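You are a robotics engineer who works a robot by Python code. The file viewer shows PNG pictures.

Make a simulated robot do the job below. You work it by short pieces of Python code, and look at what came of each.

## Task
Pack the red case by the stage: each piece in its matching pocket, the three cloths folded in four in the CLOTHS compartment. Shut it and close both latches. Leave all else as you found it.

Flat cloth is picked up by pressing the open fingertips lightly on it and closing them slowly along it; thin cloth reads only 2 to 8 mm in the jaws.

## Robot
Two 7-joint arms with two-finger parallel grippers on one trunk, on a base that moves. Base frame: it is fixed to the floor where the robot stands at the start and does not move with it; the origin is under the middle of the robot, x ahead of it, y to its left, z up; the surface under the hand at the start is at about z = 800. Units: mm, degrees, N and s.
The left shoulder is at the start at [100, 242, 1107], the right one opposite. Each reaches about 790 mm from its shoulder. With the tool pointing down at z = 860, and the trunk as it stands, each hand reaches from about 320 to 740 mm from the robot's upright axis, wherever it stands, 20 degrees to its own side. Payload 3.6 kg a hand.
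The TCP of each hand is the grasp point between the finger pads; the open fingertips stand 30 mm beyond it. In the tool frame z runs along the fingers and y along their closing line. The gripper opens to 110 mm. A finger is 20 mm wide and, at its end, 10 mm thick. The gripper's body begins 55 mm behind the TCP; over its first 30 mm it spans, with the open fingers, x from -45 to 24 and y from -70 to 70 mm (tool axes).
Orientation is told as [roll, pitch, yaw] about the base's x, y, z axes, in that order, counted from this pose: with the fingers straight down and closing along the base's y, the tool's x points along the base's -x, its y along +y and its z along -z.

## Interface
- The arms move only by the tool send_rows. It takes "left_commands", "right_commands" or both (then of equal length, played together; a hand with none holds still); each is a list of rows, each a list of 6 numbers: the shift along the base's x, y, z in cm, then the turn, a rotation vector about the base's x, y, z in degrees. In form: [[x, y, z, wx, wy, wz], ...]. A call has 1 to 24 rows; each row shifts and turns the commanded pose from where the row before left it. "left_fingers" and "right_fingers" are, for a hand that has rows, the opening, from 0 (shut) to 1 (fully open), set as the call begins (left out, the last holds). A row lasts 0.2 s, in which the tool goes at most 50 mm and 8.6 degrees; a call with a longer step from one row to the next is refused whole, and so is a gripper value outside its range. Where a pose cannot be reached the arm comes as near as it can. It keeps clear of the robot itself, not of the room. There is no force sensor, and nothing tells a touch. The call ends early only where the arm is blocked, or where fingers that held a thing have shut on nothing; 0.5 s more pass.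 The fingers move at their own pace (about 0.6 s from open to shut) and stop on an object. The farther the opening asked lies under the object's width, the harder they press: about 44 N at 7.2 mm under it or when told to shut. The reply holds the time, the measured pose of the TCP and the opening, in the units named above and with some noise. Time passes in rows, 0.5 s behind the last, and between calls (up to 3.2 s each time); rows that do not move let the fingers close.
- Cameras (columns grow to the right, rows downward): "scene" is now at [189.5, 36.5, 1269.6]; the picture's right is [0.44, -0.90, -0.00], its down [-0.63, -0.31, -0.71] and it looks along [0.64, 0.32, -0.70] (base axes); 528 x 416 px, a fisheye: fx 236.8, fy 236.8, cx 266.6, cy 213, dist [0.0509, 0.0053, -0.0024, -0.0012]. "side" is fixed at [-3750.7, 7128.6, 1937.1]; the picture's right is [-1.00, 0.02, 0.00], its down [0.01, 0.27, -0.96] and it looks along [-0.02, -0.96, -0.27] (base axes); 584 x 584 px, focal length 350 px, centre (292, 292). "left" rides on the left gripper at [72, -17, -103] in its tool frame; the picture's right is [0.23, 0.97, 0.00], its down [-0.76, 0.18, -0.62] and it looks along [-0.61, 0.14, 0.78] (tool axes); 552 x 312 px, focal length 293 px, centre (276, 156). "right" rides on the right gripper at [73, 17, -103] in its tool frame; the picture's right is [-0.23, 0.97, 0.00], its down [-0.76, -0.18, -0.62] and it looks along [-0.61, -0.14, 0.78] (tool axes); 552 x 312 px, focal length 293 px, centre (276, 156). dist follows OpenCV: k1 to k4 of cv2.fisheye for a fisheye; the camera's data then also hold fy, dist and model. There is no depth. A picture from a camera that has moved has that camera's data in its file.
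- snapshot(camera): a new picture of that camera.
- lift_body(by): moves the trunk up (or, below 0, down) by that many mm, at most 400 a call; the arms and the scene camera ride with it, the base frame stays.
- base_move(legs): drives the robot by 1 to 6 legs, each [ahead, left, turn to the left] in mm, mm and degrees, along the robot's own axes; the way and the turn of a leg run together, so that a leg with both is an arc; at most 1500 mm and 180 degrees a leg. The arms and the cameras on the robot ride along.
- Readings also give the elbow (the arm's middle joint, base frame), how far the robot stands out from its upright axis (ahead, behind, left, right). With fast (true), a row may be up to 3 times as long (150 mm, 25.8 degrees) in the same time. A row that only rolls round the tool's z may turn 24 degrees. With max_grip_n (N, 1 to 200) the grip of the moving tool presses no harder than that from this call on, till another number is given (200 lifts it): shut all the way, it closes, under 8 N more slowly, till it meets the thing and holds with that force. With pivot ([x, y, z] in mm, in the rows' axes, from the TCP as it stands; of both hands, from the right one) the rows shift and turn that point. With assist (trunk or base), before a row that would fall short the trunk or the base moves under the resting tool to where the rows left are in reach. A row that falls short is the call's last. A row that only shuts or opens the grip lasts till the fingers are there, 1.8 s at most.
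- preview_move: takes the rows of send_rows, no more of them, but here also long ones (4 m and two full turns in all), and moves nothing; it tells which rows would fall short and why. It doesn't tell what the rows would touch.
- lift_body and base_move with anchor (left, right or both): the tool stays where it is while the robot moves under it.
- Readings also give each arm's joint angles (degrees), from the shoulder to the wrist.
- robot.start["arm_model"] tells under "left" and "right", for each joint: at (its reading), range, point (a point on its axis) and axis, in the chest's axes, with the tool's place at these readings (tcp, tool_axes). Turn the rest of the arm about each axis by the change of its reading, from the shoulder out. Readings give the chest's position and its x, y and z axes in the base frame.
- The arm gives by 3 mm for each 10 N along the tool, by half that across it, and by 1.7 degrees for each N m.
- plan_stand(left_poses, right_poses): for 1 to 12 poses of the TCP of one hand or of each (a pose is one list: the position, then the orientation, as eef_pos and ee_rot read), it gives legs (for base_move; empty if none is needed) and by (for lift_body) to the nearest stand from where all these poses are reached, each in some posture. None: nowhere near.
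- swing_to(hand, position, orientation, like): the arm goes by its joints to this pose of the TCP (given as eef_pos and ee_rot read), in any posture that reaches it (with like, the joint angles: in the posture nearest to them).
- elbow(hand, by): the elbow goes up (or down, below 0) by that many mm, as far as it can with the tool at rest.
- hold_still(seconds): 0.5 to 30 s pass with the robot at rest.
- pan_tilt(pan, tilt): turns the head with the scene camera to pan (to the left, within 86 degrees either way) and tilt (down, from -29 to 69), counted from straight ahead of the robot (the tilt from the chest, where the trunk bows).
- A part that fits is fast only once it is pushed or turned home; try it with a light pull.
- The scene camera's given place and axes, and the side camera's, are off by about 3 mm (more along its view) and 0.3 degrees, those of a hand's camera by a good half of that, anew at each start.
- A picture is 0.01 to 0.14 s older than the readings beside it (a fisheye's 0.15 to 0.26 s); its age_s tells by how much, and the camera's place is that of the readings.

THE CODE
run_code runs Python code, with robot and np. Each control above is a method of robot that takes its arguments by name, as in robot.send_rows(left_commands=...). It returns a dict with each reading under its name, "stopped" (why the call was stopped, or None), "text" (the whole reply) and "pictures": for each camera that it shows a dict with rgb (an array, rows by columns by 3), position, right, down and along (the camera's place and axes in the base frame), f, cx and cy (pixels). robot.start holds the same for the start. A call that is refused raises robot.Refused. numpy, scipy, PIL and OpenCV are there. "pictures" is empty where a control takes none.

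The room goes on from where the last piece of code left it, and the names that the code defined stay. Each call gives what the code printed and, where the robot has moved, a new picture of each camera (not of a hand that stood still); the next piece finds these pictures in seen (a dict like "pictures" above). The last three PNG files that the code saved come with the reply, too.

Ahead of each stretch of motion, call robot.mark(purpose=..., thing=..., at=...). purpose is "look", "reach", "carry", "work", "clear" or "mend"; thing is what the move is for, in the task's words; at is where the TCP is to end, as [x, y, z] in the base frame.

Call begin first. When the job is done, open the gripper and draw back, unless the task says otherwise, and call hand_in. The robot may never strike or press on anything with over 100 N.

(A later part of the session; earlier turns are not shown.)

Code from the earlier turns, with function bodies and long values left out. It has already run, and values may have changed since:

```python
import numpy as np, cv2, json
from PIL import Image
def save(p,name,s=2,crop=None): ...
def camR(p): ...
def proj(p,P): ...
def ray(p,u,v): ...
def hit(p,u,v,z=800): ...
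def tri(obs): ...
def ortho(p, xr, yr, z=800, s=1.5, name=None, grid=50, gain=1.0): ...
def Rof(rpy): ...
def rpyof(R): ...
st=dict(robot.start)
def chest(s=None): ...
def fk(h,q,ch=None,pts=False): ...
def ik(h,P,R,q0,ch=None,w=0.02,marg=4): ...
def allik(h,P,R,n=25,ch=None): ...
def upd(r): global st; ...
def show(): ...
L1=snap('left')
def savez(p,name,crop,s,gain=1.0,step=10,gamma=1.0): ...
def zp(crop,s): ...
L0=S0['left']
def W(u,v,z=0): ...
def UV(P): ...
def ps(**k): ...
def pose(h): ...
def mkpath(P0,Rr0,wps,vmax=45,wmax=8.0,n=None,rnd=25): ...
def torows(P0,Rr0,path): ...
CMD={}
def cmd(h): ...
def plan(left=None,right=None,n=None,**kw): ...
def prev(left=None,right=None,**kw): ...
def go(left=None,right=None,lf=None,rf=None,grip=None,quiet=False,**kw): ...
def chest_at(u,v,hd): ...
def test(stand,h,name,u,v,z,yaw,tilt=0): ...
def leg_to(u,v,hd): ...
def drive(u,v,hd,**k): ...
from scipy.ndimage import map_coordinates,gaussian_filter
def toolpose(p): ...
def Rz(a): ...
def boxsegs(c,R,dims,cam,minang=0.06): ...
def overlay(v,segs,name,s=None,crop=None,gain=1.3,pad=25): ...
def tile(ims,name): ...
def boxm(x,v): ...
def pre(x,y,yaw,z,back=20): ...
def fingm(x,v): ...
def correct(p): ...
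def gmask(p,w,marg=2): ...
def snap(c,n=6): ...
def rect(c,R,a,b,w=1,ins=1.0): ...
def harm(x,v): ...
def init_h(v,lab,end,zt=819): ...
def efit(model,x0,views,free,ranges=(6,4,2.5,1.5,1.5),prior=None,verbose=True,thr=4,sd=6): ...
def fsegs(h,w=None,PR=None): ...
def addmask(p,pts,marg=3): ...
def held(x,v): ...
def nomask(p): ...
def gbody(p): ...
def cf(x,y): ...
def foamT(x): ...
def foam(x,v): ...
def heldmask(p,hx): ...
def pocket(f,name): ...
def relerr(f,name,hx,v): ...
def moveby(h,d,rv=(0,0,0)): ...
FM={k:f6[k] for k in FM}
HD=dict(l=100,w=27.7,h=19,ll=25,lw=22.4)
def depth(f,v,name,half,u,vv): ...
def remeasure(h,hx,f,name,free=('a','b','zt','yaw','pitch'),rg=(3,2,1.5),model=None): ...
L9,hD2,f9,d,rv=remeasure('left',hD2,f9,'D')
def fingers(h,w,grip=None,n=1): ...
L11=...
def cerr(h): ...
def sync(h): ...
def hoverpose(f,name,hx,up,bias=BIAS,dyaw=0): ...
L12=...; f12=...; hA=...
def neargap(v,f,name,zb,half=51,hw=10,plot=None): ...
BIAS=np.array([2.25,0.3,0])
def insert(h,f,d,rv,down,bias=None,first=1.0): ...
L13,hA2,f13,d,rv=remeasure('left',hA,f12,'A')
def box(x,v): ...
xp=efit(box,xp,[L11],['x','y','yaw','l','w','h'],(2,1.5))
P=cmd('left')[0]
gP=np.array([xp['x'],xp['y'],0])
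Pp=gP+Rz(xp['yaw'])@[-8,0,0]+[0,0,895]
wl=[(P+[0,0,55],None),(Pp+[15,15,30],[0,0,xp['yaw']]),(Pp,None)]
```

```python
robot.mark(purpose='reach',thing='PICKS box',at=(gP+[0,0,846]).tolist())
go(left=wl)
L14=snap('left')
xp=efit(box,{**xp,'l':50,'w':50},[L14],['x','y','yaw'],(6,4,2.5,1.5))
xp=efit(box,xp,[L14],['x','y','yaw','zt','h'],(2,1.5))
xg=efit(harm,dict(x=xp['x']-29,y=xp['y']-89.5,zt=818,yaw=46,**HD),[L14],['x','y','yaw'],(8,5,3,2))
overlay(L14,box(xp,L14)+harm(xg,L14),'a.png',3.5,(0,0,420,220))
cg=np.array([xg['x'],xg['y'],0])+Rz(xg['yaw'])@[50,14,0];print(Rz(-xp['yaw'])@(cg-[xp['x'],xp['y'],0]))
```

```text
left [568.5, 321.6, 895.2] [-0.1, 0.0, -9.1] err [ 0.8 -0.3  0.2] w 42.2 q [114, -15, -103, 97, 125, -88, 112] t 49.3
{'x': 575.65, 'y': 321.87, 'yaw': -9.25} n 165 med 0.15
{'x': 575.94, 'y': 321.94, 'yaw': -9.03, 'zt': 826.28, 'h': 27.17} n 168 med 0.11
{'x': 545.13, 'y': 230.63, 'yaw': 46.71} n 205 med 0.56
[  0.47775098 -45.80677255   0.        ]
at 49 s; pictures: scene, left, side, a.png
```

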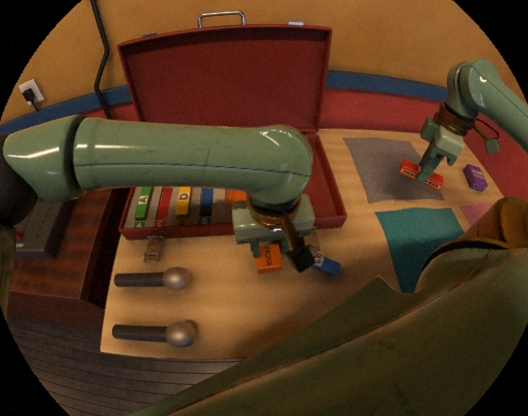

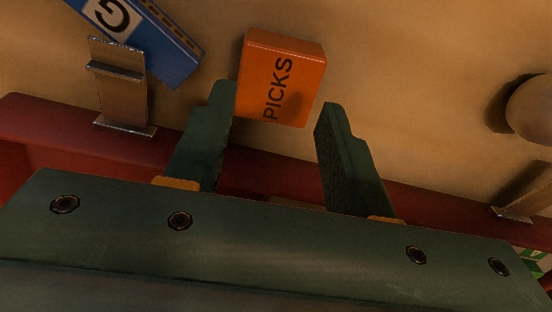

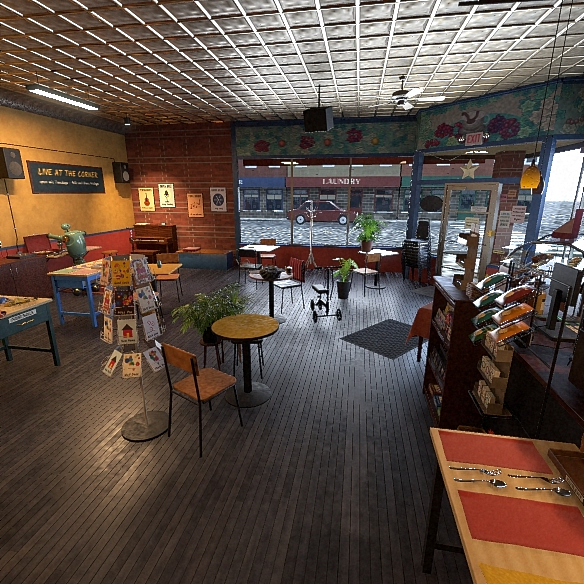

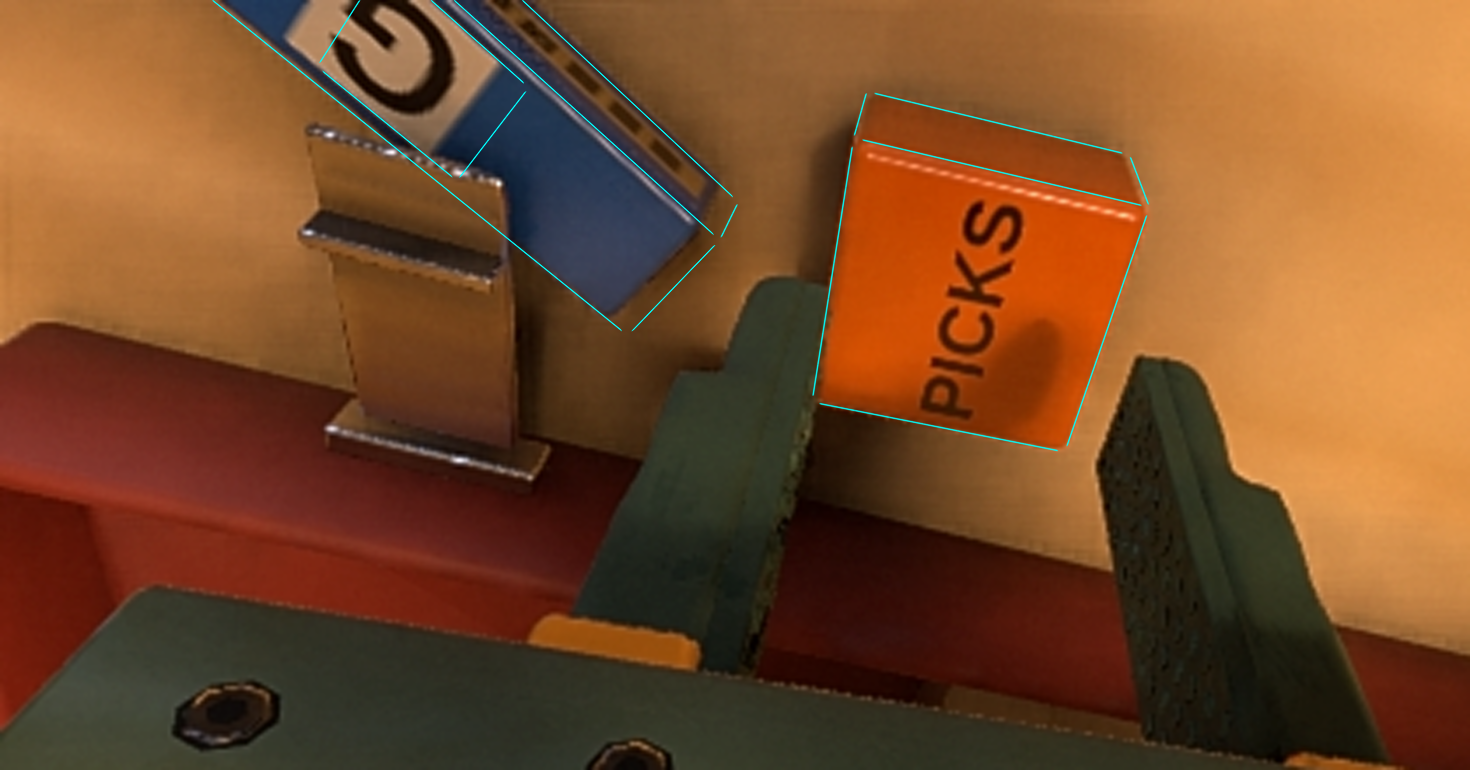

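```python
sync('left')
gP=np.array([xp['x'],xp['y'],xp['zt']+17.5])
go(left=[(gP+[0,0,30],[0,0,xp['yaw']]),(gP,None)],lf=62,vmax=18)
fingers('left',0,12)
v=snap('left');hP=efit(held,dict(a=0,b=.6,zt=-17.5,yaw=0,pitch=0,roll=0,l=50,w=49.7,h=27.5),[v],['a','b','zt','yaw'],(4,3,2,1.5))
assert 45<st['left_grip_width']<53
Ph,Rh=hoverpose(f9,'O',hP,4.5,np.array([.5,.3,0]))
robot.mark(purpose='carry',thing='PICKS box',at=Ph.tolist())
wl=[(gP+[0,0,75],None),(Ph+[0,0,36],Rh),(Ph,None)]
t=prev(left=wl)
if 'short' not in t:
    go(left=wl,vmax=40)
    L15,hP,f15,d,rv=remeasure('left',hP,f9,'O',free=('a','b','yaw'),rg=(6,4,2,1.5))
    overlay(L15,foam(f15,L15)+held(hP,L15),'a.png',2.8,(0,0,552,240))
```

```text
left [576.0, 321.9, 843.5] [0.0, -0.4, -9.1] err [ 0.1 -0.  -0.3] w 62.1 q [108, -16, -108, 94, 118, -85, 111] t 50.7
left w 49.5 [575.9, 321.6, 843.6] t 51.8
{'a': 0.21, 'b': -0.04, 'zt': -15.68, 'yaw': 0.11} n 186 med 0.12
8 every row is in reach
left [741.6, 346.6, 883.2] [0.0, 0.0, -13.0] err [-0.3 -0.4 -1. ] w 49.5 q [104, -20, -101, 53, 127, -99, 76] t 54.0
{'a': 0.1, 'b': 0.26, 'yaw': 0.03} n 237 med 0.26
{'x': 763.54, 'y': 465.78, 'z': 833.68, 'yaw': -12.79, 'rx': -0.49, 'ry': 0.16} n 479 med 0.1
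to go (along,across,up) [ 0.03 -0.13 -5.78] turn [-0.42  0.14  0.11]
at 54 s; pictures: scene, left, side, a.png
```

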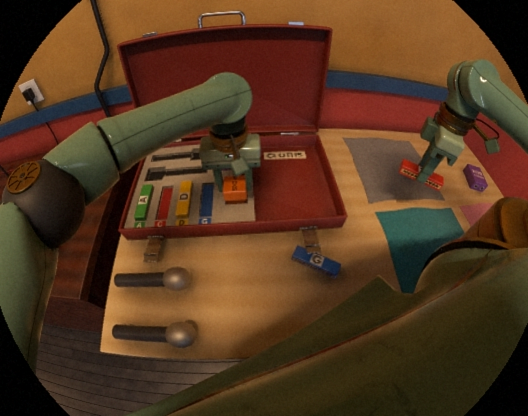

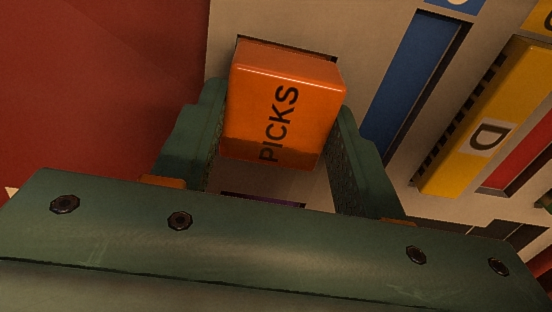

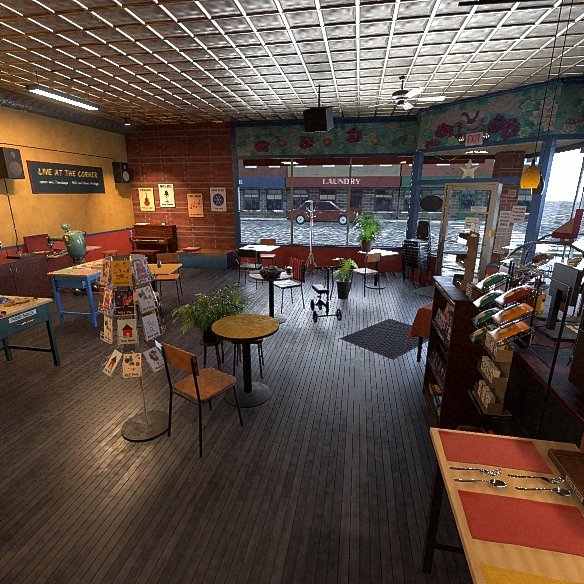

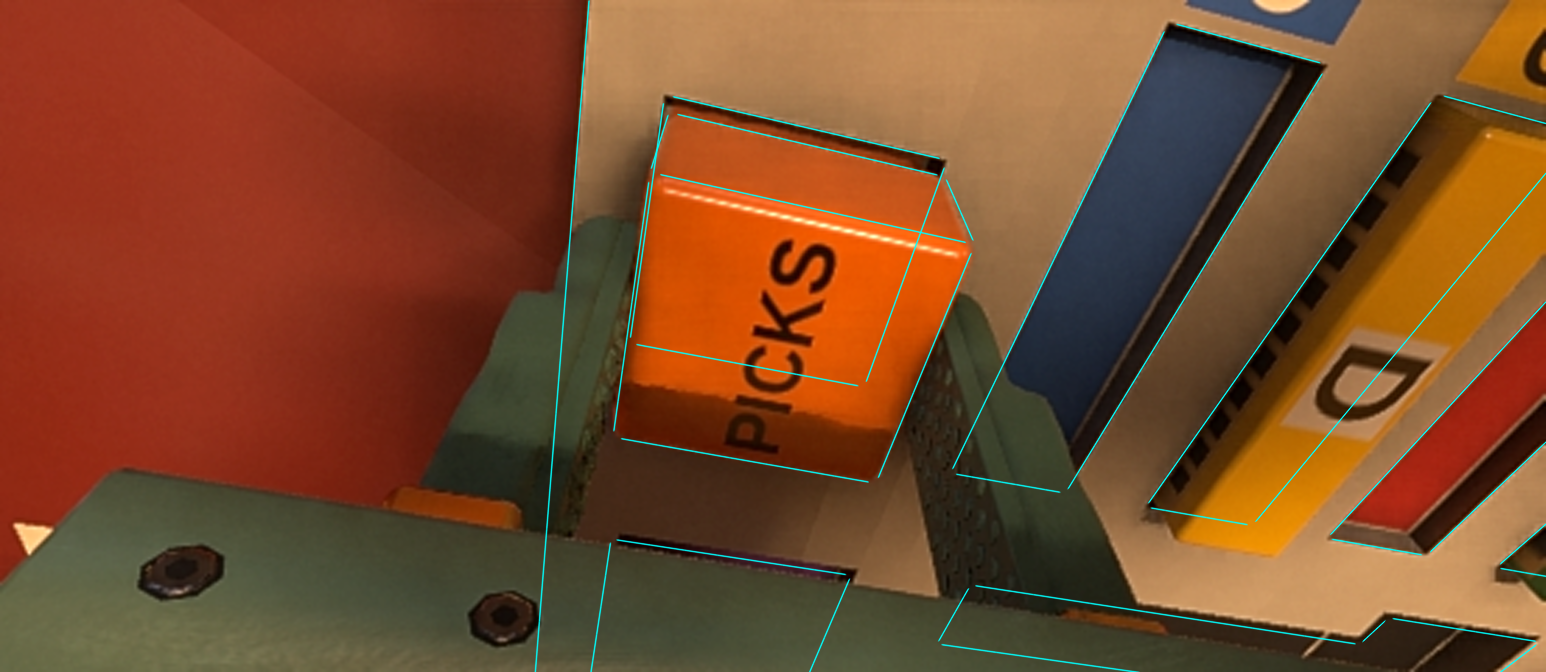

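```python
def neargap(v,f,name,zb,half=51,hw=10,lo=-1.5,hi=5):
    c,R=foamT(f);p0=pocket(f,name);a=np.arange(-half+lo,-half+hi,.3);b=np.linspace(-hw,hw,21)
    P=p0+a[:,None,None]*R[:,0]+b[None,:,None]*R[:,1];uv=proj(v,P)
    pr=np.stack([map_coordinates(v['rgb'][...,k].astype(float),[uv[...,1],uv[...,0]],order=1,cval=np.nan) for k in range(3)],-1);pr=np.nanmean(pr,1)
    cam=R.T@(v['position']-p0)
    for aa,col in zip(a,pr): print(round(aa,1),round(cam[0]+(aa-cam[0])*(cam[2]-zb)/cam[2],1),col.round(0))
neargap(L15,f15,'O',3.8,26,18)
savez(L15,'a.png',(205,20,365,110),9,1.4)
```

```text
-27.5 -28.6 [124.  91.  59.]
-27.2 -28.3 [124.  91.  60.]
-26.9 -28.0 [125.  93.  63.]
-26.6 -27.8 [124.  94.  66.]
-26.3 -27.5 [109.  79.  54.]
-26.0 -27.2 [76. 47. 26.]
-25.7 -26.9 [55. 25.  7.]
-25.4 -26.6 [51. 18.  1.]
-25.1 -26.3 [58. 20.  1.]
-24.8 -26.0 [72. 27.  6.]
-24.5 -25.7 [91. 38. 12.]
-24.2 -25.4 [105.  45.  16.]
-23.9 -25.1 [112.  46.  14.]
-23.6 -24.8 [117.  47.  13.]
-23.3 -24.5 [127.  54.  18.]
-23.0 -24.2 [138.  62.  25.]
-22.7 -24.0 [143.  65.  26.]
-22.4 -23.7 [144.  65.  25.]
-22.1 -23.4 [145.  65.  24.]
-21.8 -23.1 [145.  64.  23.]
-21.5 -22.8 [146.  64.  23.]
-21.2 -22.5 [147.  65.  23.]
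at 54 s; pictures: a.png
```

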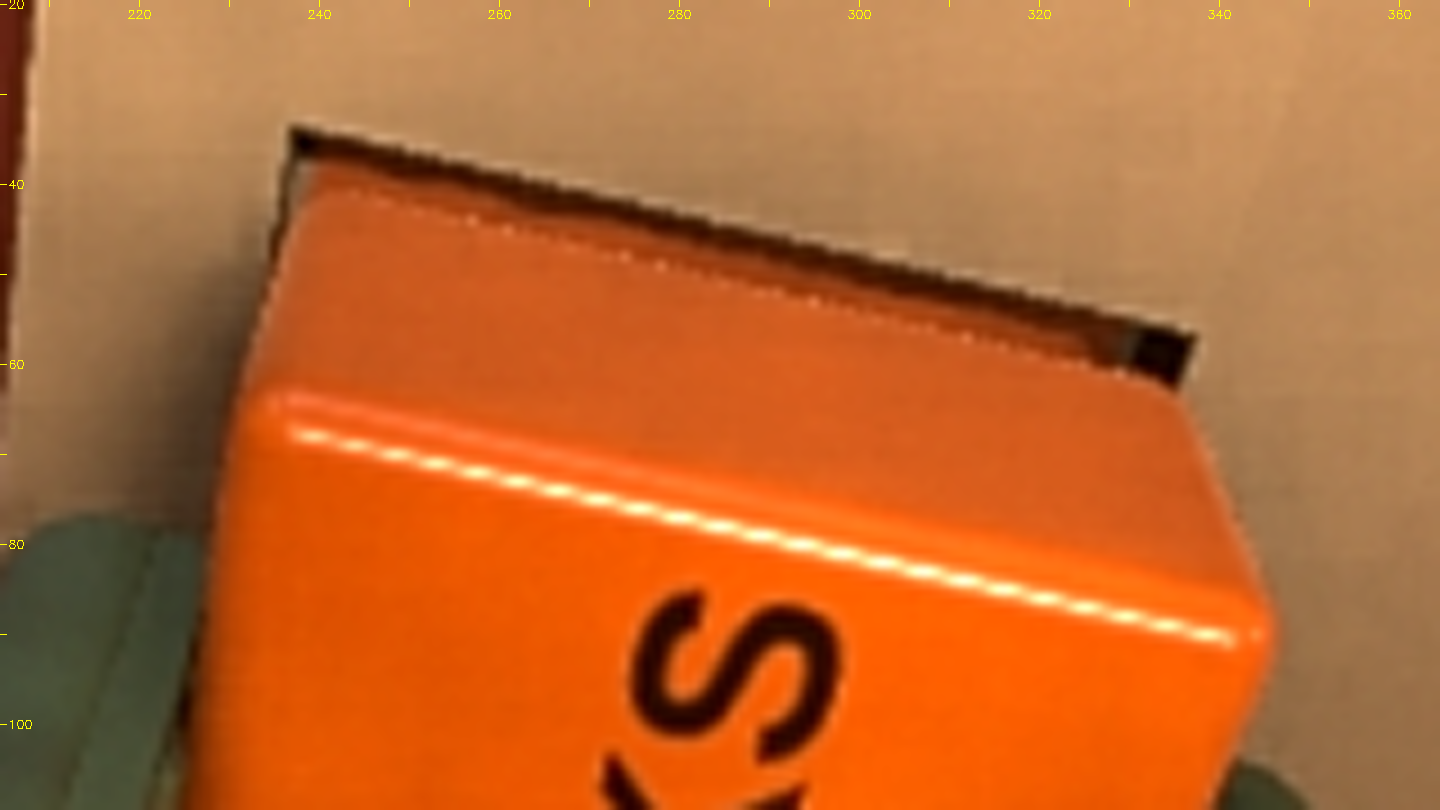

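```python
insert('left',f15,d,rv,15.0,np.array([.2,.2,0]))
L16,hP2,f16,d,rv=remeasure('left',hP,f15,'O',free=('a','b','yaw'))
savez(L16,'a.png',(195,10,375,190),5,1.4)
```

```text
corr [0.22 0.02 0.  ]
[742.4, 346.6, 869.1] give [0.6 0.  0.9]
{'a': 0.21, 'b': 0.33, 'yaw': 0.15} n 189 med 0.13
{'x': 763.66, 'y': 465.69, 'z': 833.76, 'yaw': -12.75, 'rx': -0.49, 'ry': 0.22} n 399 med 0.09
to go (along,across,up) [-0.59 -0.24  8.72] turn [-0.4   0.26  0.05]
at 55 s; pictures: scene, left, side, a.png
```

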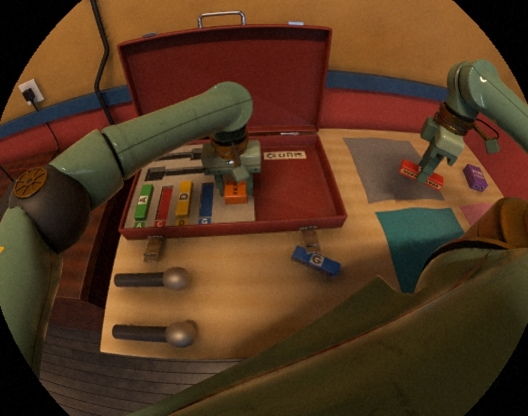

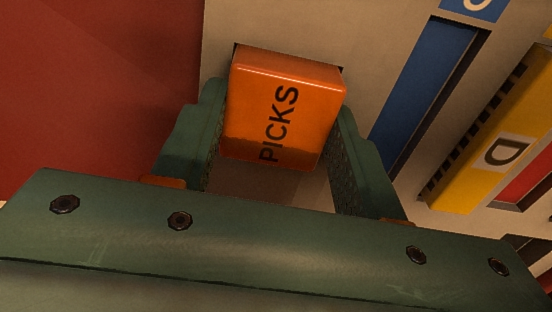

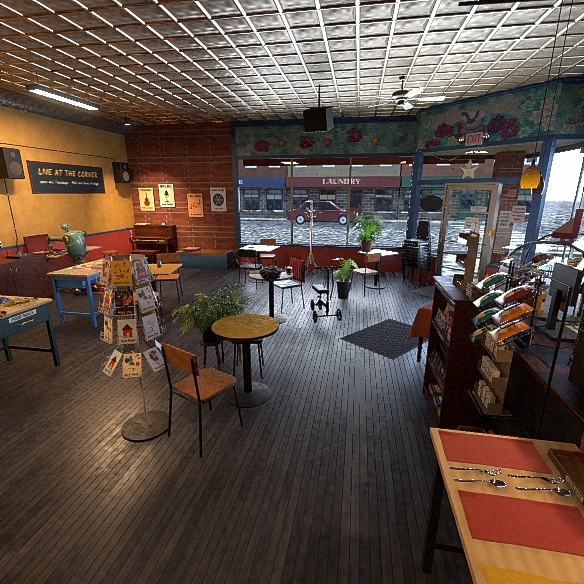

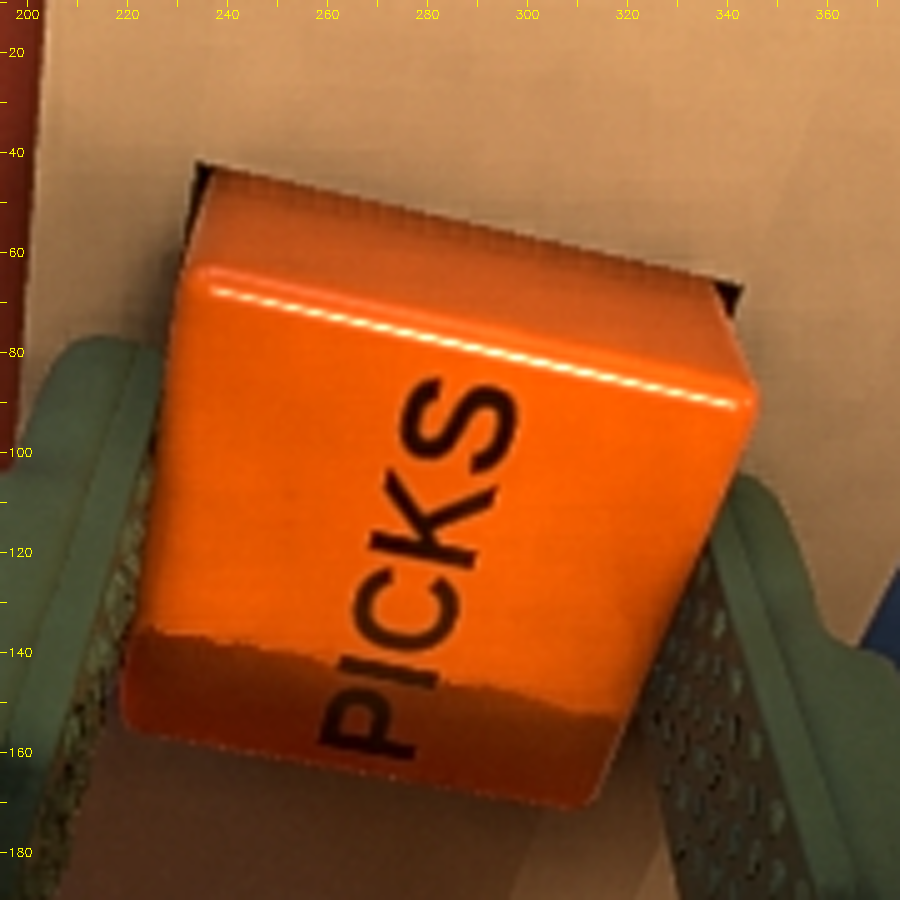

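```python
def micsegs(c,ax,x,cam):
    r=x['R'];d=cam-c;Dn=np.linalg.norm(d);d=d/Dn;cc=c+d*r*r/Dn;rr=r*np.sqrt(1-(r/Dn)**2)
    e1=ax-d*(ax@d);e1/=np.linalg.norm(e1);e2=np.cross(d,e1);an=np.linspace(-np.pi,np.pi,37);S=[]
    for a,b in zip(an[:-1],an[1:]):
        k=1/np.cos(np.radians(5))**.67
        S.append((cc+k*rr*(np.cos(a)*e1+np.sin(a)*e2),cc+k*rr*(np.cos(b)*e1+np.sin(b)*e2),1 if abs((a+b)/2)>.6 else .3))
    q=cam-c;q=q-ax*(q@ax);Dq=np.linalg.norm(q);q/=Dq;n=np.cross(ax,q)
    for s in(1,-1):
        o=lambda rh:rh*(q*rh/Dq+s*n*np.sqrt(1-(rh/Dq)**2))
        S.append((c+ax*(r+12)+o(x['r']),c+ax*(x['L']-6)+o(x.get('r2',x['r'])),1))
    sg=1 if (cam-(c+ax*x['L']))@ax<0 else -1
    an=np.linspace(-1.2,1.2,7);rh=x.get('r2',x['r'])
    for a,b in zip(an[:-1],an[1:]):
        f_=lambda t:c+ax*x['L']+rh*(sg*q*np.cos(t)+n*np.sin(t));S.append((f_(a),f_(b),1))
    return S
def mic(x,v):
    ax=Rz(x['yaw'])@np.array([np.cos(np.radians(x['dip'])),0,-np.sin(np.radians(x['dip']))]);return micsegs(np.array([x['x'],x['y'],x['z']]),ax,x,v['position'])
c=hit(L11,405,128,823);t_=hit(L11,540,183,811);print(c,t_)
m2=efit(mic,dict(x=c[0],y=c[1],z=823,yaw=np.degrees(np.arctan2(*(t_-c)[1::-1])),dip=5,R=25,r=12,L=145),[L11],['x','y','yaw','R','r'],(5,3,2,1.5))
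m2=efit(mic,m2,[L11],['x','y','yaw','R','r','L'],(5,3,2,1.5))
c=hit(L0,297.5,181,823);t_=hit(L0,375,205,811)
m2b=efit(mic,dict(x=c[0],y=c[1],z=823,yaw=np.degrees(np.arctan2(*(t_-c)[1::-1])),dip=5,R=25,r=12,L=145),[L0],['x','y','yaw','R','r','L'],(3,2,1.5))
c=hit(L0,327,120.5,823);t_=hit(L0,375,139,818)
m1b=efit(mic,dict(x=c[0],y=c[1],z=823,yaw=np.degrees(np.arctan2(*(t_-c)[1::-1])),dip=5,R=25,r=12,L=145),[L0],['x','y','yaw','R','r'],(3,2,1.5))
tile([overlay(L11,mic(m2,L11),None,4),overlay(L0,mic(m2b,L0)+mic(m1b,L0),None,4)],'a.png')
# pocket layout from the two early views, scale fixed by the harmonica pockets
fa=efit(foam,{**f9,'x':774,'y':464},[L1],['x','y','yaw'],(4,3,2),verbose=False)
KS=['pa','pb','pl','pw','m1a','m1b','mh','mw','ml','m2a','m2b']
fa=efit(foam,fa,[L1],['x','y','z','yaw','rx','ry']+KS,(2,1.5,1.2,1.2))
overlay(L1,foam(fa,L1),'b.png',6,(150,60,400,200))
```

```text
[579.01200781 511.18009449 823.        ] [609.31694693 654.28855079 811.        ]
{'x': 579.75, 'y': 507.84, 'yaw': 76.2, 'R': 25.27, 'r': 14.49} n 152 med 0.25
{'x': 579.81, 'y': 507.74, 'yaw': 76.26, 'R': 25.22, 'r': 14.48, 'L': 150.39} n 160 med 0.22
{'x': 581.55, 'y': 506.64, 'yaw': 75.61, 'R': 26.07, 'r': 14.31, 'L': 145.65} n 122 med 0.44
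{'x': 473.45, 'y': 512.55, 'yaw': 76.87, 'R': 24.72, 'r': 14.55} n 80 med 0.32
{'x': 771.35, 'y': 462.93, 'z': 837.41, 'yaw': -12.99, 'rx': -0.02, 'ry': -0.11, 'pa': 135.7, 'pb': -110.94, 'pl': 92.31, 'pw': 64.09, 'm1a': 99.68, 'm1b': 99.41, 'mh': 50.93, 'mw': 27.15, 'ml': 120.26, 'm2a': 164.3, 'm2b': -20.54} n 670 med 0.06
at 55 s; pictures: a.png, b.png
```

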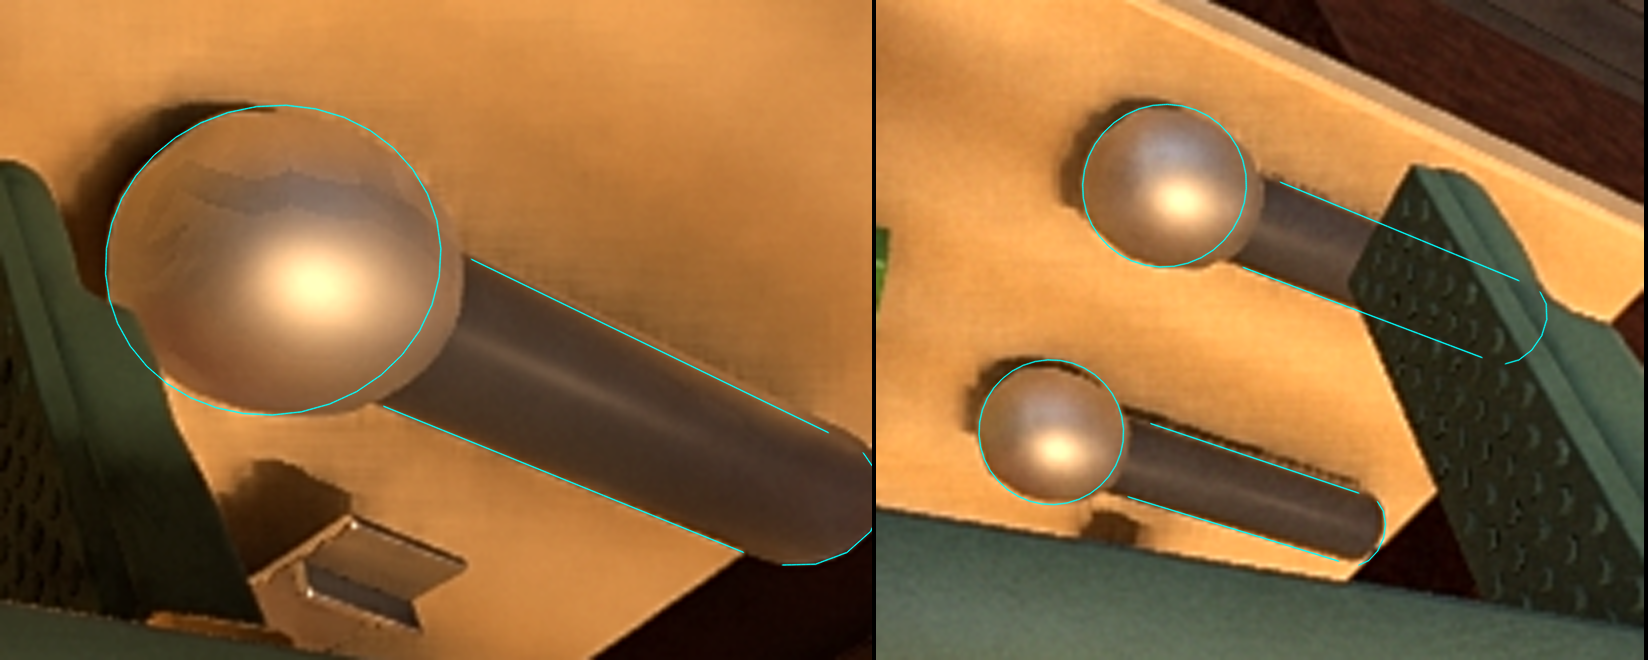

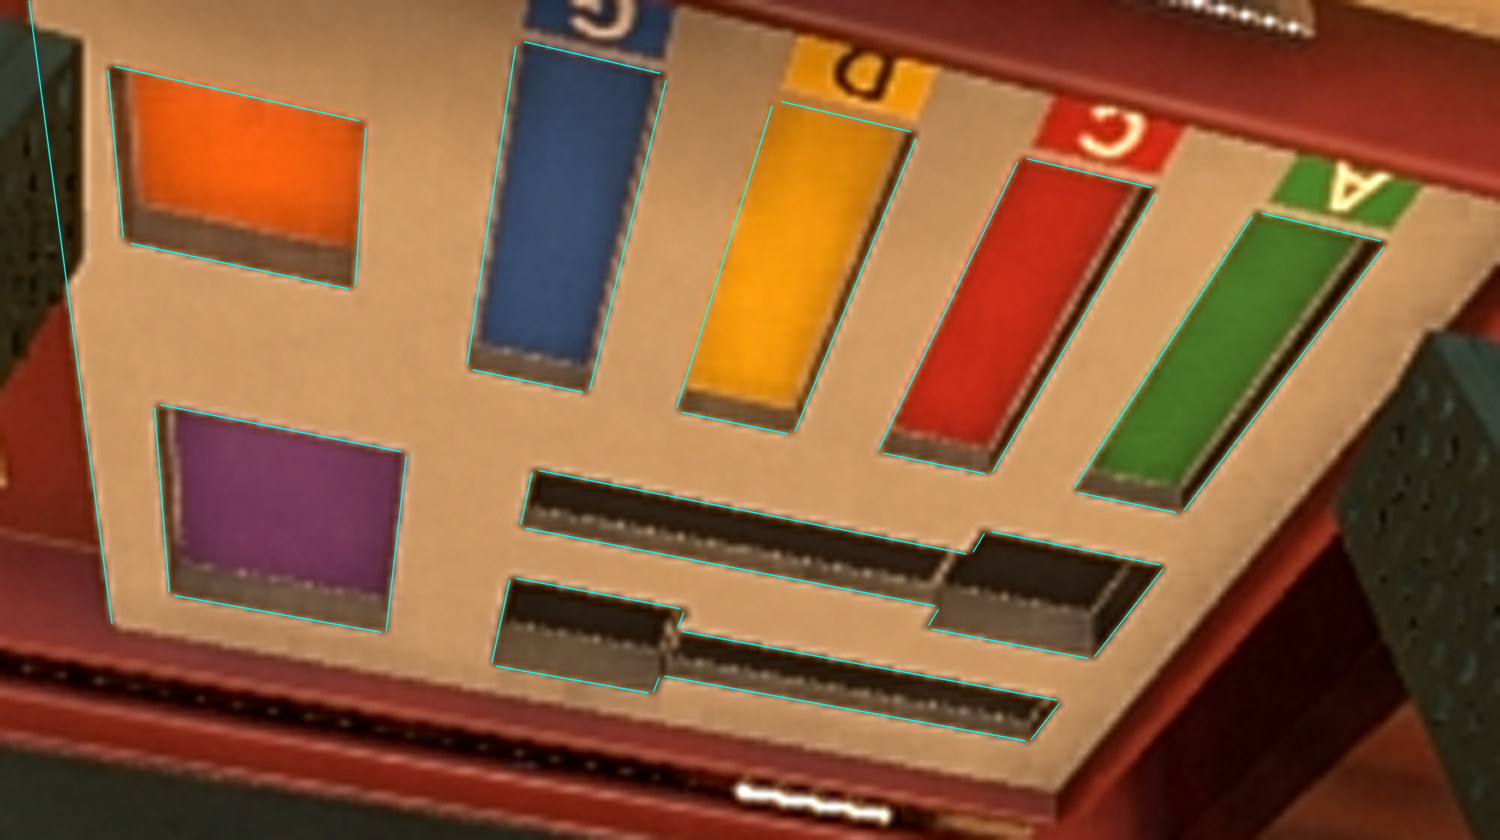

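```python
FM.update({k:fa[k] for k in KS})
for f_ in (f9,f12,f15): f_.update({k:fa[k] for k in KS})
robot.mark(purpose='clear',thing='PICKS box',at=(cmd('left')[0]+[0,0,50]).tolist())
fingers('left',62)
P=cmd('left')[0];g1=np.array([472,516,0])+Rz(77)@[50,0,0];Pp=g1+Rz(77)@[35,0,0]+[0,0,925]
wl=[(P+[0,0,55],None),(Pp+[40,-10,15],[0,0,-90]),(Pp,[0,0,-103])]
t=prev(left=wl)
prev(left=wl+[(g1+[0,0,838],None)])
robot.mark(purpose='reach',thing='microphone',at=(g1+[0,0,838]).tolist())
if 'short' not in t:
    go(left=wl)
    L17=snap('left');savez(L17,'a.png',(0,0,552,240),2.8,1.3)
```

```text
left w 62.4 [742.4, 346.8, 868.9] t 55.9
14 left hand would fall short: row 14 (row 14: joint 4 at its end (1 is at the shoulder); short by 5.0 mm and 1.0 degrees; the last pose is in reach with the trunk moved by 50.0 mm; with assist the robot looks for a place from which the rows are in reach)
17 left hand would fall short: row 14 (row 14: joint 4 at its end (1 is at the shoulder); short by 4.0 mm and 1.0 degrees; another posture of the arm reaches the last pose; with assist the robot looks for a place from which the rows are in reach)
at 56 s; pictures: scene, left, side
```

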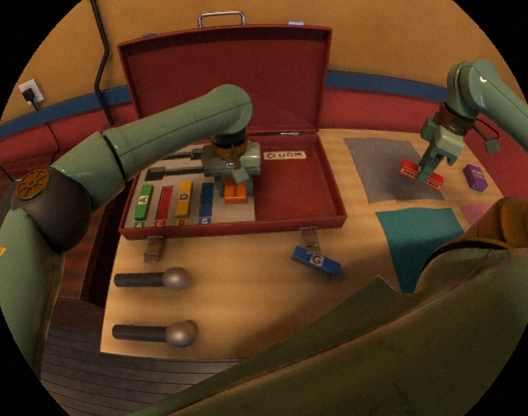

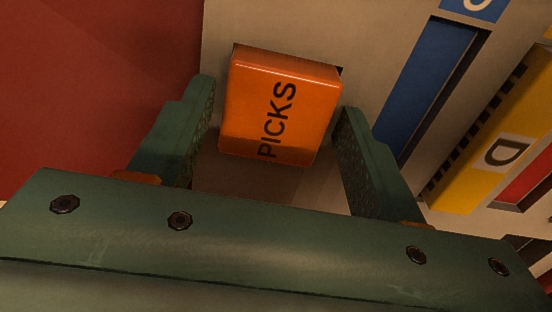

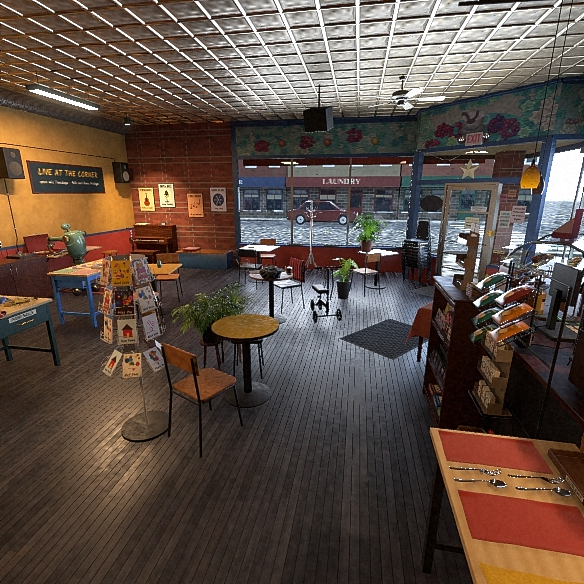

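```python
Pp=g1+Rz(77)@[35,0,0]+W(20,0,0)+[0,0,915]
wl=[(P+[0,0,55],None),(Pp+[40,-10,20],[0,0,-90]),(Pp,[0,0,-103])]
t=prev(left=wl)
prev(left=wl+[(g1+[0,0,865],None),(g1+[0,0,838],None)])
if 'short' not in t:
    go(left=wl)
    L17=snap('left');savez(L17,'a.png',(0,0,552,240),2.8,1.3)
```

```text
14 every row is in reach
17 every row is in reach
left [510.6, 595.5, 914.7] [0.2, -0.4, -102.8] err [-0.1  0.6 -0.3] w 62.4 q [100, 42, -87, 142, 126, -113, 20] t 59.2
at 59 s; pictures: scene, left, side, a.png
```

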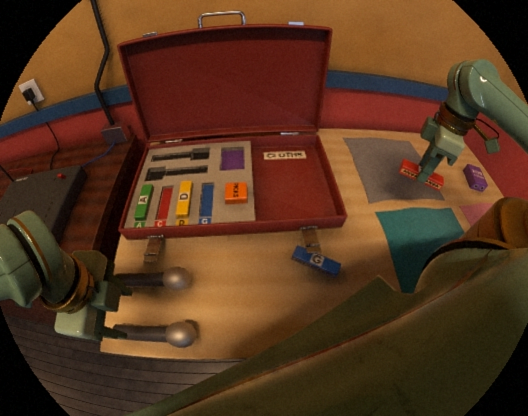

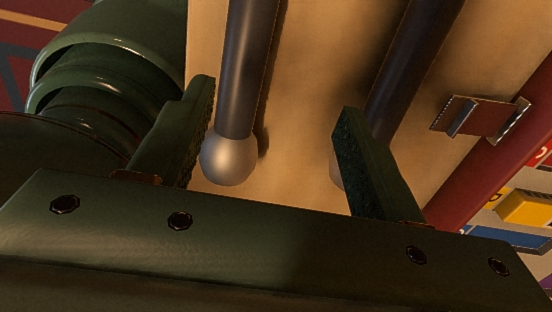

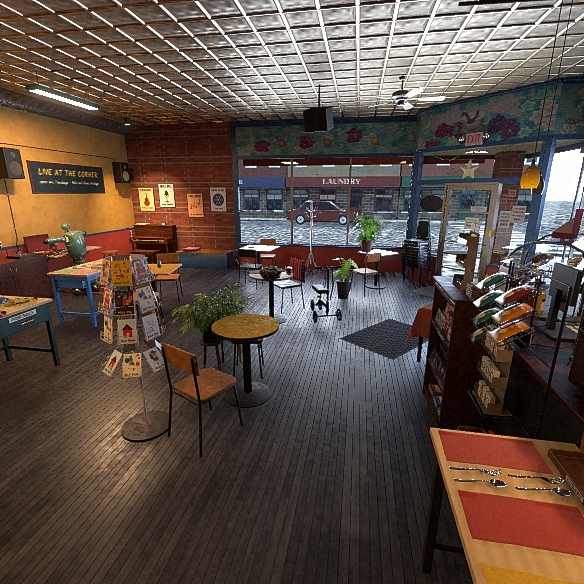

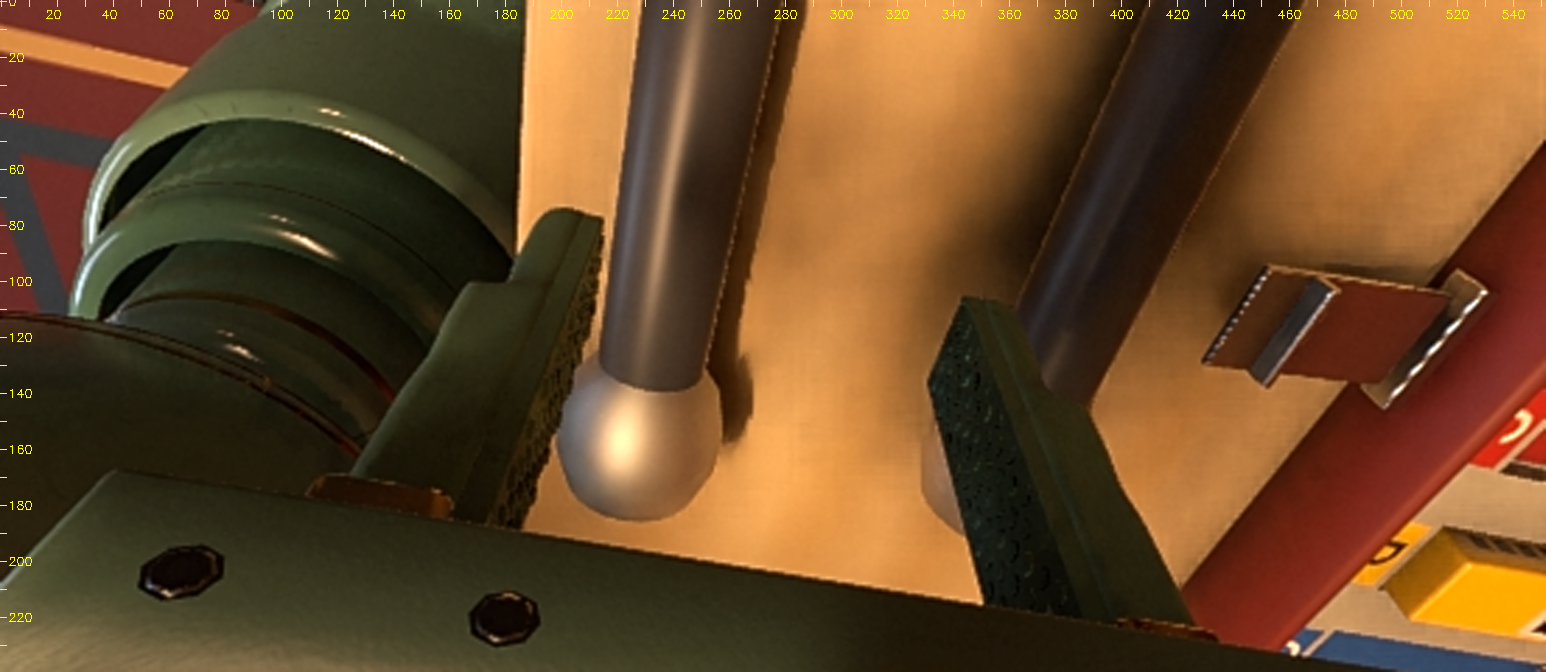

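```python
def micsegs(c,ax,x,cam):
    k=x['Ra']/x['R'];A=np.eye(3)+(k-1)*np.outer(ax,ax);Ai=np.linalg.inv(A)
    r=x['R'];d=Ai@(cam-c);Dn=np.linalg.norm(d);d=d/Dn;cc=d*r*r/Dn;rr=r*np.sqrt(1-(r/Dn)**2)*1.0025
    e1=ax-d*(ax@d);e1/=np.linalg.norm(e1);e2=np.cross(d,e1);an=np.linspace(-np.pi,np.pi,37);S=[]
    pts=c+(cc+rr*(np.cos(an)[:,None]*e1+np.sin(an)[:,None]*e2))@A.T
    for i in range(36): S.append((pts[i],pts[i+1],1 if abs(an[i]+an[i+1])/2>.8 else 0))
    q=cam-c;q=q-ax*(q@ax);Dq=np.linalg.norm(q);q/=Dq;n=np.cross(ax,q);rh=x['r']
    for s in(1,-1):
        o=rh*(q*rh/Dq+s*n*np.sqrt(1-(rh/Dq)**2));S.append((c+ax*(r+14)+o,c+ax*(x['L']-6)+o,1))
    sg=1 if (cam-(c+ax*x['L']))@ax<0 else -1
    an=np.linspace(-1.2,1.2,7)
    f_=lambda t:c+ax*x['L']+rh*(sg*q*np.cos(t)+n*np.sin(t))
    for a,b in zip(an[:-1],an[1:]): S.append((f_(a),f_(b),1))
    sj=x['Ra']*np.sqrt(max(1-(rh/r)**2,0));g_=lambda t:c+ax*sj+rh*(q*np.cos(t)+n*np.sin(t))
    for a,b in zip(an[:-1],an[1:]): S.append((g_(a),g_(b),1 if (cam-c)@ax>30 else 0))
    return S
def axof(yaw,dip): return Rz(yaw)@np.array([np.cos(np.radians(dip)),0,-np.sin(np.radians(dip))])
c=hit(L17,228,156,823);t_=hit(L17,251,5,815)
SH=dict(R=25,Ra=28,r=14,L=146,dip=4)
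m1=efit(mic,dict(x=c[0],y=c[1],z=823,yaw=np.degrees(np.arctan2(*(t_-c)[1::-1])),**SH),[L17],['x','y','yaw','R','r'],(4,3,2,1.5))
m1=efit(mic,m1,[L17],['x','y','yaw','R','Ra','r','dip'],(2,1.5,1.2))
m2=efit(mic,{**m2,**SH,'x':580.5,'y':510.5},[L11],['x','y','yaw','R','Ra','r','L','dip'],(3,2,1.5,1.2))
m2b=efit(mic,{**m2b,**SH,'x':582.2,'y':509},[L0],['x','y','yaw','R','Ra','r','L','dip'],(2,1.5,1.2))
tile([overlay(L17,mic(m1,L17),None,4,(170,0,300,200)),overlay(L11,mic(m2,L11),None,4),overlay(L0,mic(m2b,L0),None,5)],'a.png')
```

```text
{'x': 471.33, 'y': 517.8, 'yaw': 77.16, 'R': 27.21, 'r': 15.2} n 152 med 0.07
{'x': 471.14, 'y': 517.2, 'yaw': 77.14, 'R': 24.45, 'Ra': 30.13, 'r': 15.3, 'dip': 4.78} n 167 med 0.09
{'x': 580.11, 'y': 509.75, 'yaw': 74.99, 'R': 24.28, 'Ra': 28.67, 'r': 14.9, 'L': 165.19, 'dip': 8.07} n 152 med 0.08
{'x': 581.69, 'y': 507.78, 'yaw': 66.07, 'R': 25.21, 'Ra': 29.27, 'r': 15.37, 'L': 189.21, 'dip': 15.94} n 110 med 0.2
at 59 s; pictures: none, as the robot has not moved
```

```python
def mics(x,v):
    o=np.array([x[v['id']+k] for k in 'xyz']);S=[]
    for m in v['ms']:
        S+=micsegs(np.array([x[m+'x'],x[m+'y'],798+x['R']])+o,axof(x[m+'yaw'],x['dip']),x,v['position'])
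    return S
L17['id']='a';L17['ms']=['m1','m2'];L11['id']='b';L11['ms']=['m2'];L0['id']='c';L0['ms']=['m1','m2']
x0=dict(m1x=471.2,m1y=517,m1yaw=77.1,m2x=579,m2y=511,m2yaw=76.3,R=24.5,Ra=29,r=15,L=147,dip=3.8,ax=0,ay=0,az=0,bx=1,by=-1,bz=0,cx=3,cy=-2,cz=0)
xm=efit(mics,x0,[L17,L11,L0],['m1x','m1y','m1yaw','m2x','m2y','m2yaw','R','Ra','r','L','dip','bx','by','bz','cx','cy','cz'],(4,3,2,1.5,1.2),prior={'bz':(0,1.5),'cz':(0,2.5)})
tile([overlay(L17,mics(xm,L17),None,3,(170,0,480,200)),overlay(L11,mics(xm,L11),None,3),overlay(L0,mics(xm,L0),None,3)],'a.png')
z=zp((150,60),6)
def depth2(f,v,a,u,vv):
    c,R=foamT(f);p0=c+R[:,0]*a;dd=ray(v,u,vv);t=(p0-v['position'])@R[:,0]/(dd@R[:,0]);return (R.T@(v['position']+t*dd-p0))[2].round(1)
print('head',depth2(fa,L1,99.7+25.5,*z(1020,595)),'handle',depth2(fa,L1,99.7+13.6,*z(700,541)),'head2',depth2(fa,L1,164.3+25.5,*z(580,631)),'purple',depth2(fa,L1,135.7+46.1,*z(280,578)),'G',depth2(fa,L1,51,*z(530,357)))
```

```text
{'m1x': 470.82, 'm1y': 516.69, 'm1yaw': 77.06, 'm2x': 581.3, 'm2y': 508.72, 'm2yaw': 75.68, 'R': 24.76, 'Ra': 29.37, 'r': 15.36, 'L': 162.07, 'dip': 6.65, 'bx': 1.87, 'by': 4.55, 'bz': -5.49, 'cx': 7.67, 'cy': 0.99, 'cz': -6.5} n 617 med 0.21
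head -17.9 handle -6.9 head2 -18.0 purple -12.5 G -7.6
at 59 s; pictures: none, as the robot has not moved
```

```python
def tile(ims,name):
    H=max(i.shape[0] for i in ims);im=np.concatenate([np.pad(i,((0,H-i.shape[0]),(0,4),(0,0))) for i in ims],1)
    if im.shape[1]>1900: im=cv2.resize(im,None,fx=1900/im.shape[1],fy=1900/im.shape[1],interpolation=cv2.INTER_AREA)
    Image.fromarray(im).save(name)
def micsegs(c,ax,x,cam):
    k=x['Ra']/x['R'];A=np.eye(3)+(k-1)*np.outer(ax,ax);Ai=np.linalg.inv(A)
    r=x['R'];d=Ai@(cam-c);Dn=np.linalg.norm(d);d=d/Dn;cc=d*r*r/Dn;rr=r*np.sqrt(1-(r/Dn)**2)*1.0025
    e1=ax-d*(ax@d);e1/=np.linalg.norm(e1);e2=np.cross(d,e1);an=np.linspace(-np.pi,np.pi,37);S=[]
    pts=c+(cc+rr*(np.cos(an)[:,None]*e1+np.sin(an)[:,None]*e2))@A.T
    for i in range(36): S.append((pts[i],pts[i+1],1 if abs(an[i]+an[i+1])/2>.8 else 0))
    q=cam-c;q=q-ax*(q@ax);Dq=np.linalg.norm(q);q/=Dq;n=np.cross(ax,q);rh=x['r'];r2=x.get('r2',rh)
    for s in(1,-1):
        o=lambda rh:rh*(q*rh/Dq+s*n*np.sqrt(1-(rh/Dq)**2));S.append((c+ax*(r+10)+o(rh),c+ax*(x['L']-4)+o(r2),1))
    sg=1 if (cam-(c+ax*x['L']))@ax<0 else -1
    an=np.linspace(-1.2,1.2,7)
    f_=lambda t:c+ax*x['L']+r2*(sg*q*np.cos(t)+n*np.sin(t))
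    for a,b in zip(an[:-1],an[1:]): S.append((f_(a),f_(b),1))
    sj=x['Ra']*np.sqrt(max(1-(rh/r)**2,0));g_=lambda t:c+ax*sj+rh*(q*np.cos(t)+n*np.sin(t))
    for a,b in zip(an[:-1],an[1:]): S.append((g_(a),g_(b),1 if (cam-c)@ax>30 else 0))
    return S
xm=efit(mics,{**x0,'dip':1,'r':14.7,'r2':13.5,'L':141},[L17,L11,L0],['m1x','m1y','m1yaw','m2x','m2y','m2yaw','R','Ra','r','r2','L','dip','bx','by','bz','cx','cy','cz'],(4,3,2,1.5,1.2),prior={'bz':(0,.5),'cz':(0,1),'bx':(0,1),'by':(0,1)})
tile([overlay(L17,mics(xm,L17),None,3,(170,0,480,200)),overlay(L11,mics(xm,L11),None,4)],'a.png')
overlay(L0,mics(xm,L0),'b.png',7)
C6=snap('scene');savez(C6,'c.png',(95,255,215,355),10,1.3)
```

```text
{'m1x': 470.85, 'm1y': 516.65, 'm1yaw': 77.07, 'm2x': 581.25, 'm2y': 508.69, 'm2yaw': 75.47, 'R': 24.72, 'Ra': 29.35, 'r': 15.42, 'r2': 15.36, 'L': 149.29, 'dip': 6.95, 'bx': 1.92, 'by': 4.61, 'bz': -5.67, 'cx': 7.53, 'cy': 0.91, 'cz': -6.18} n 623 med 0.22
at 59 s; pictures: a.png, b.png, c.png
```

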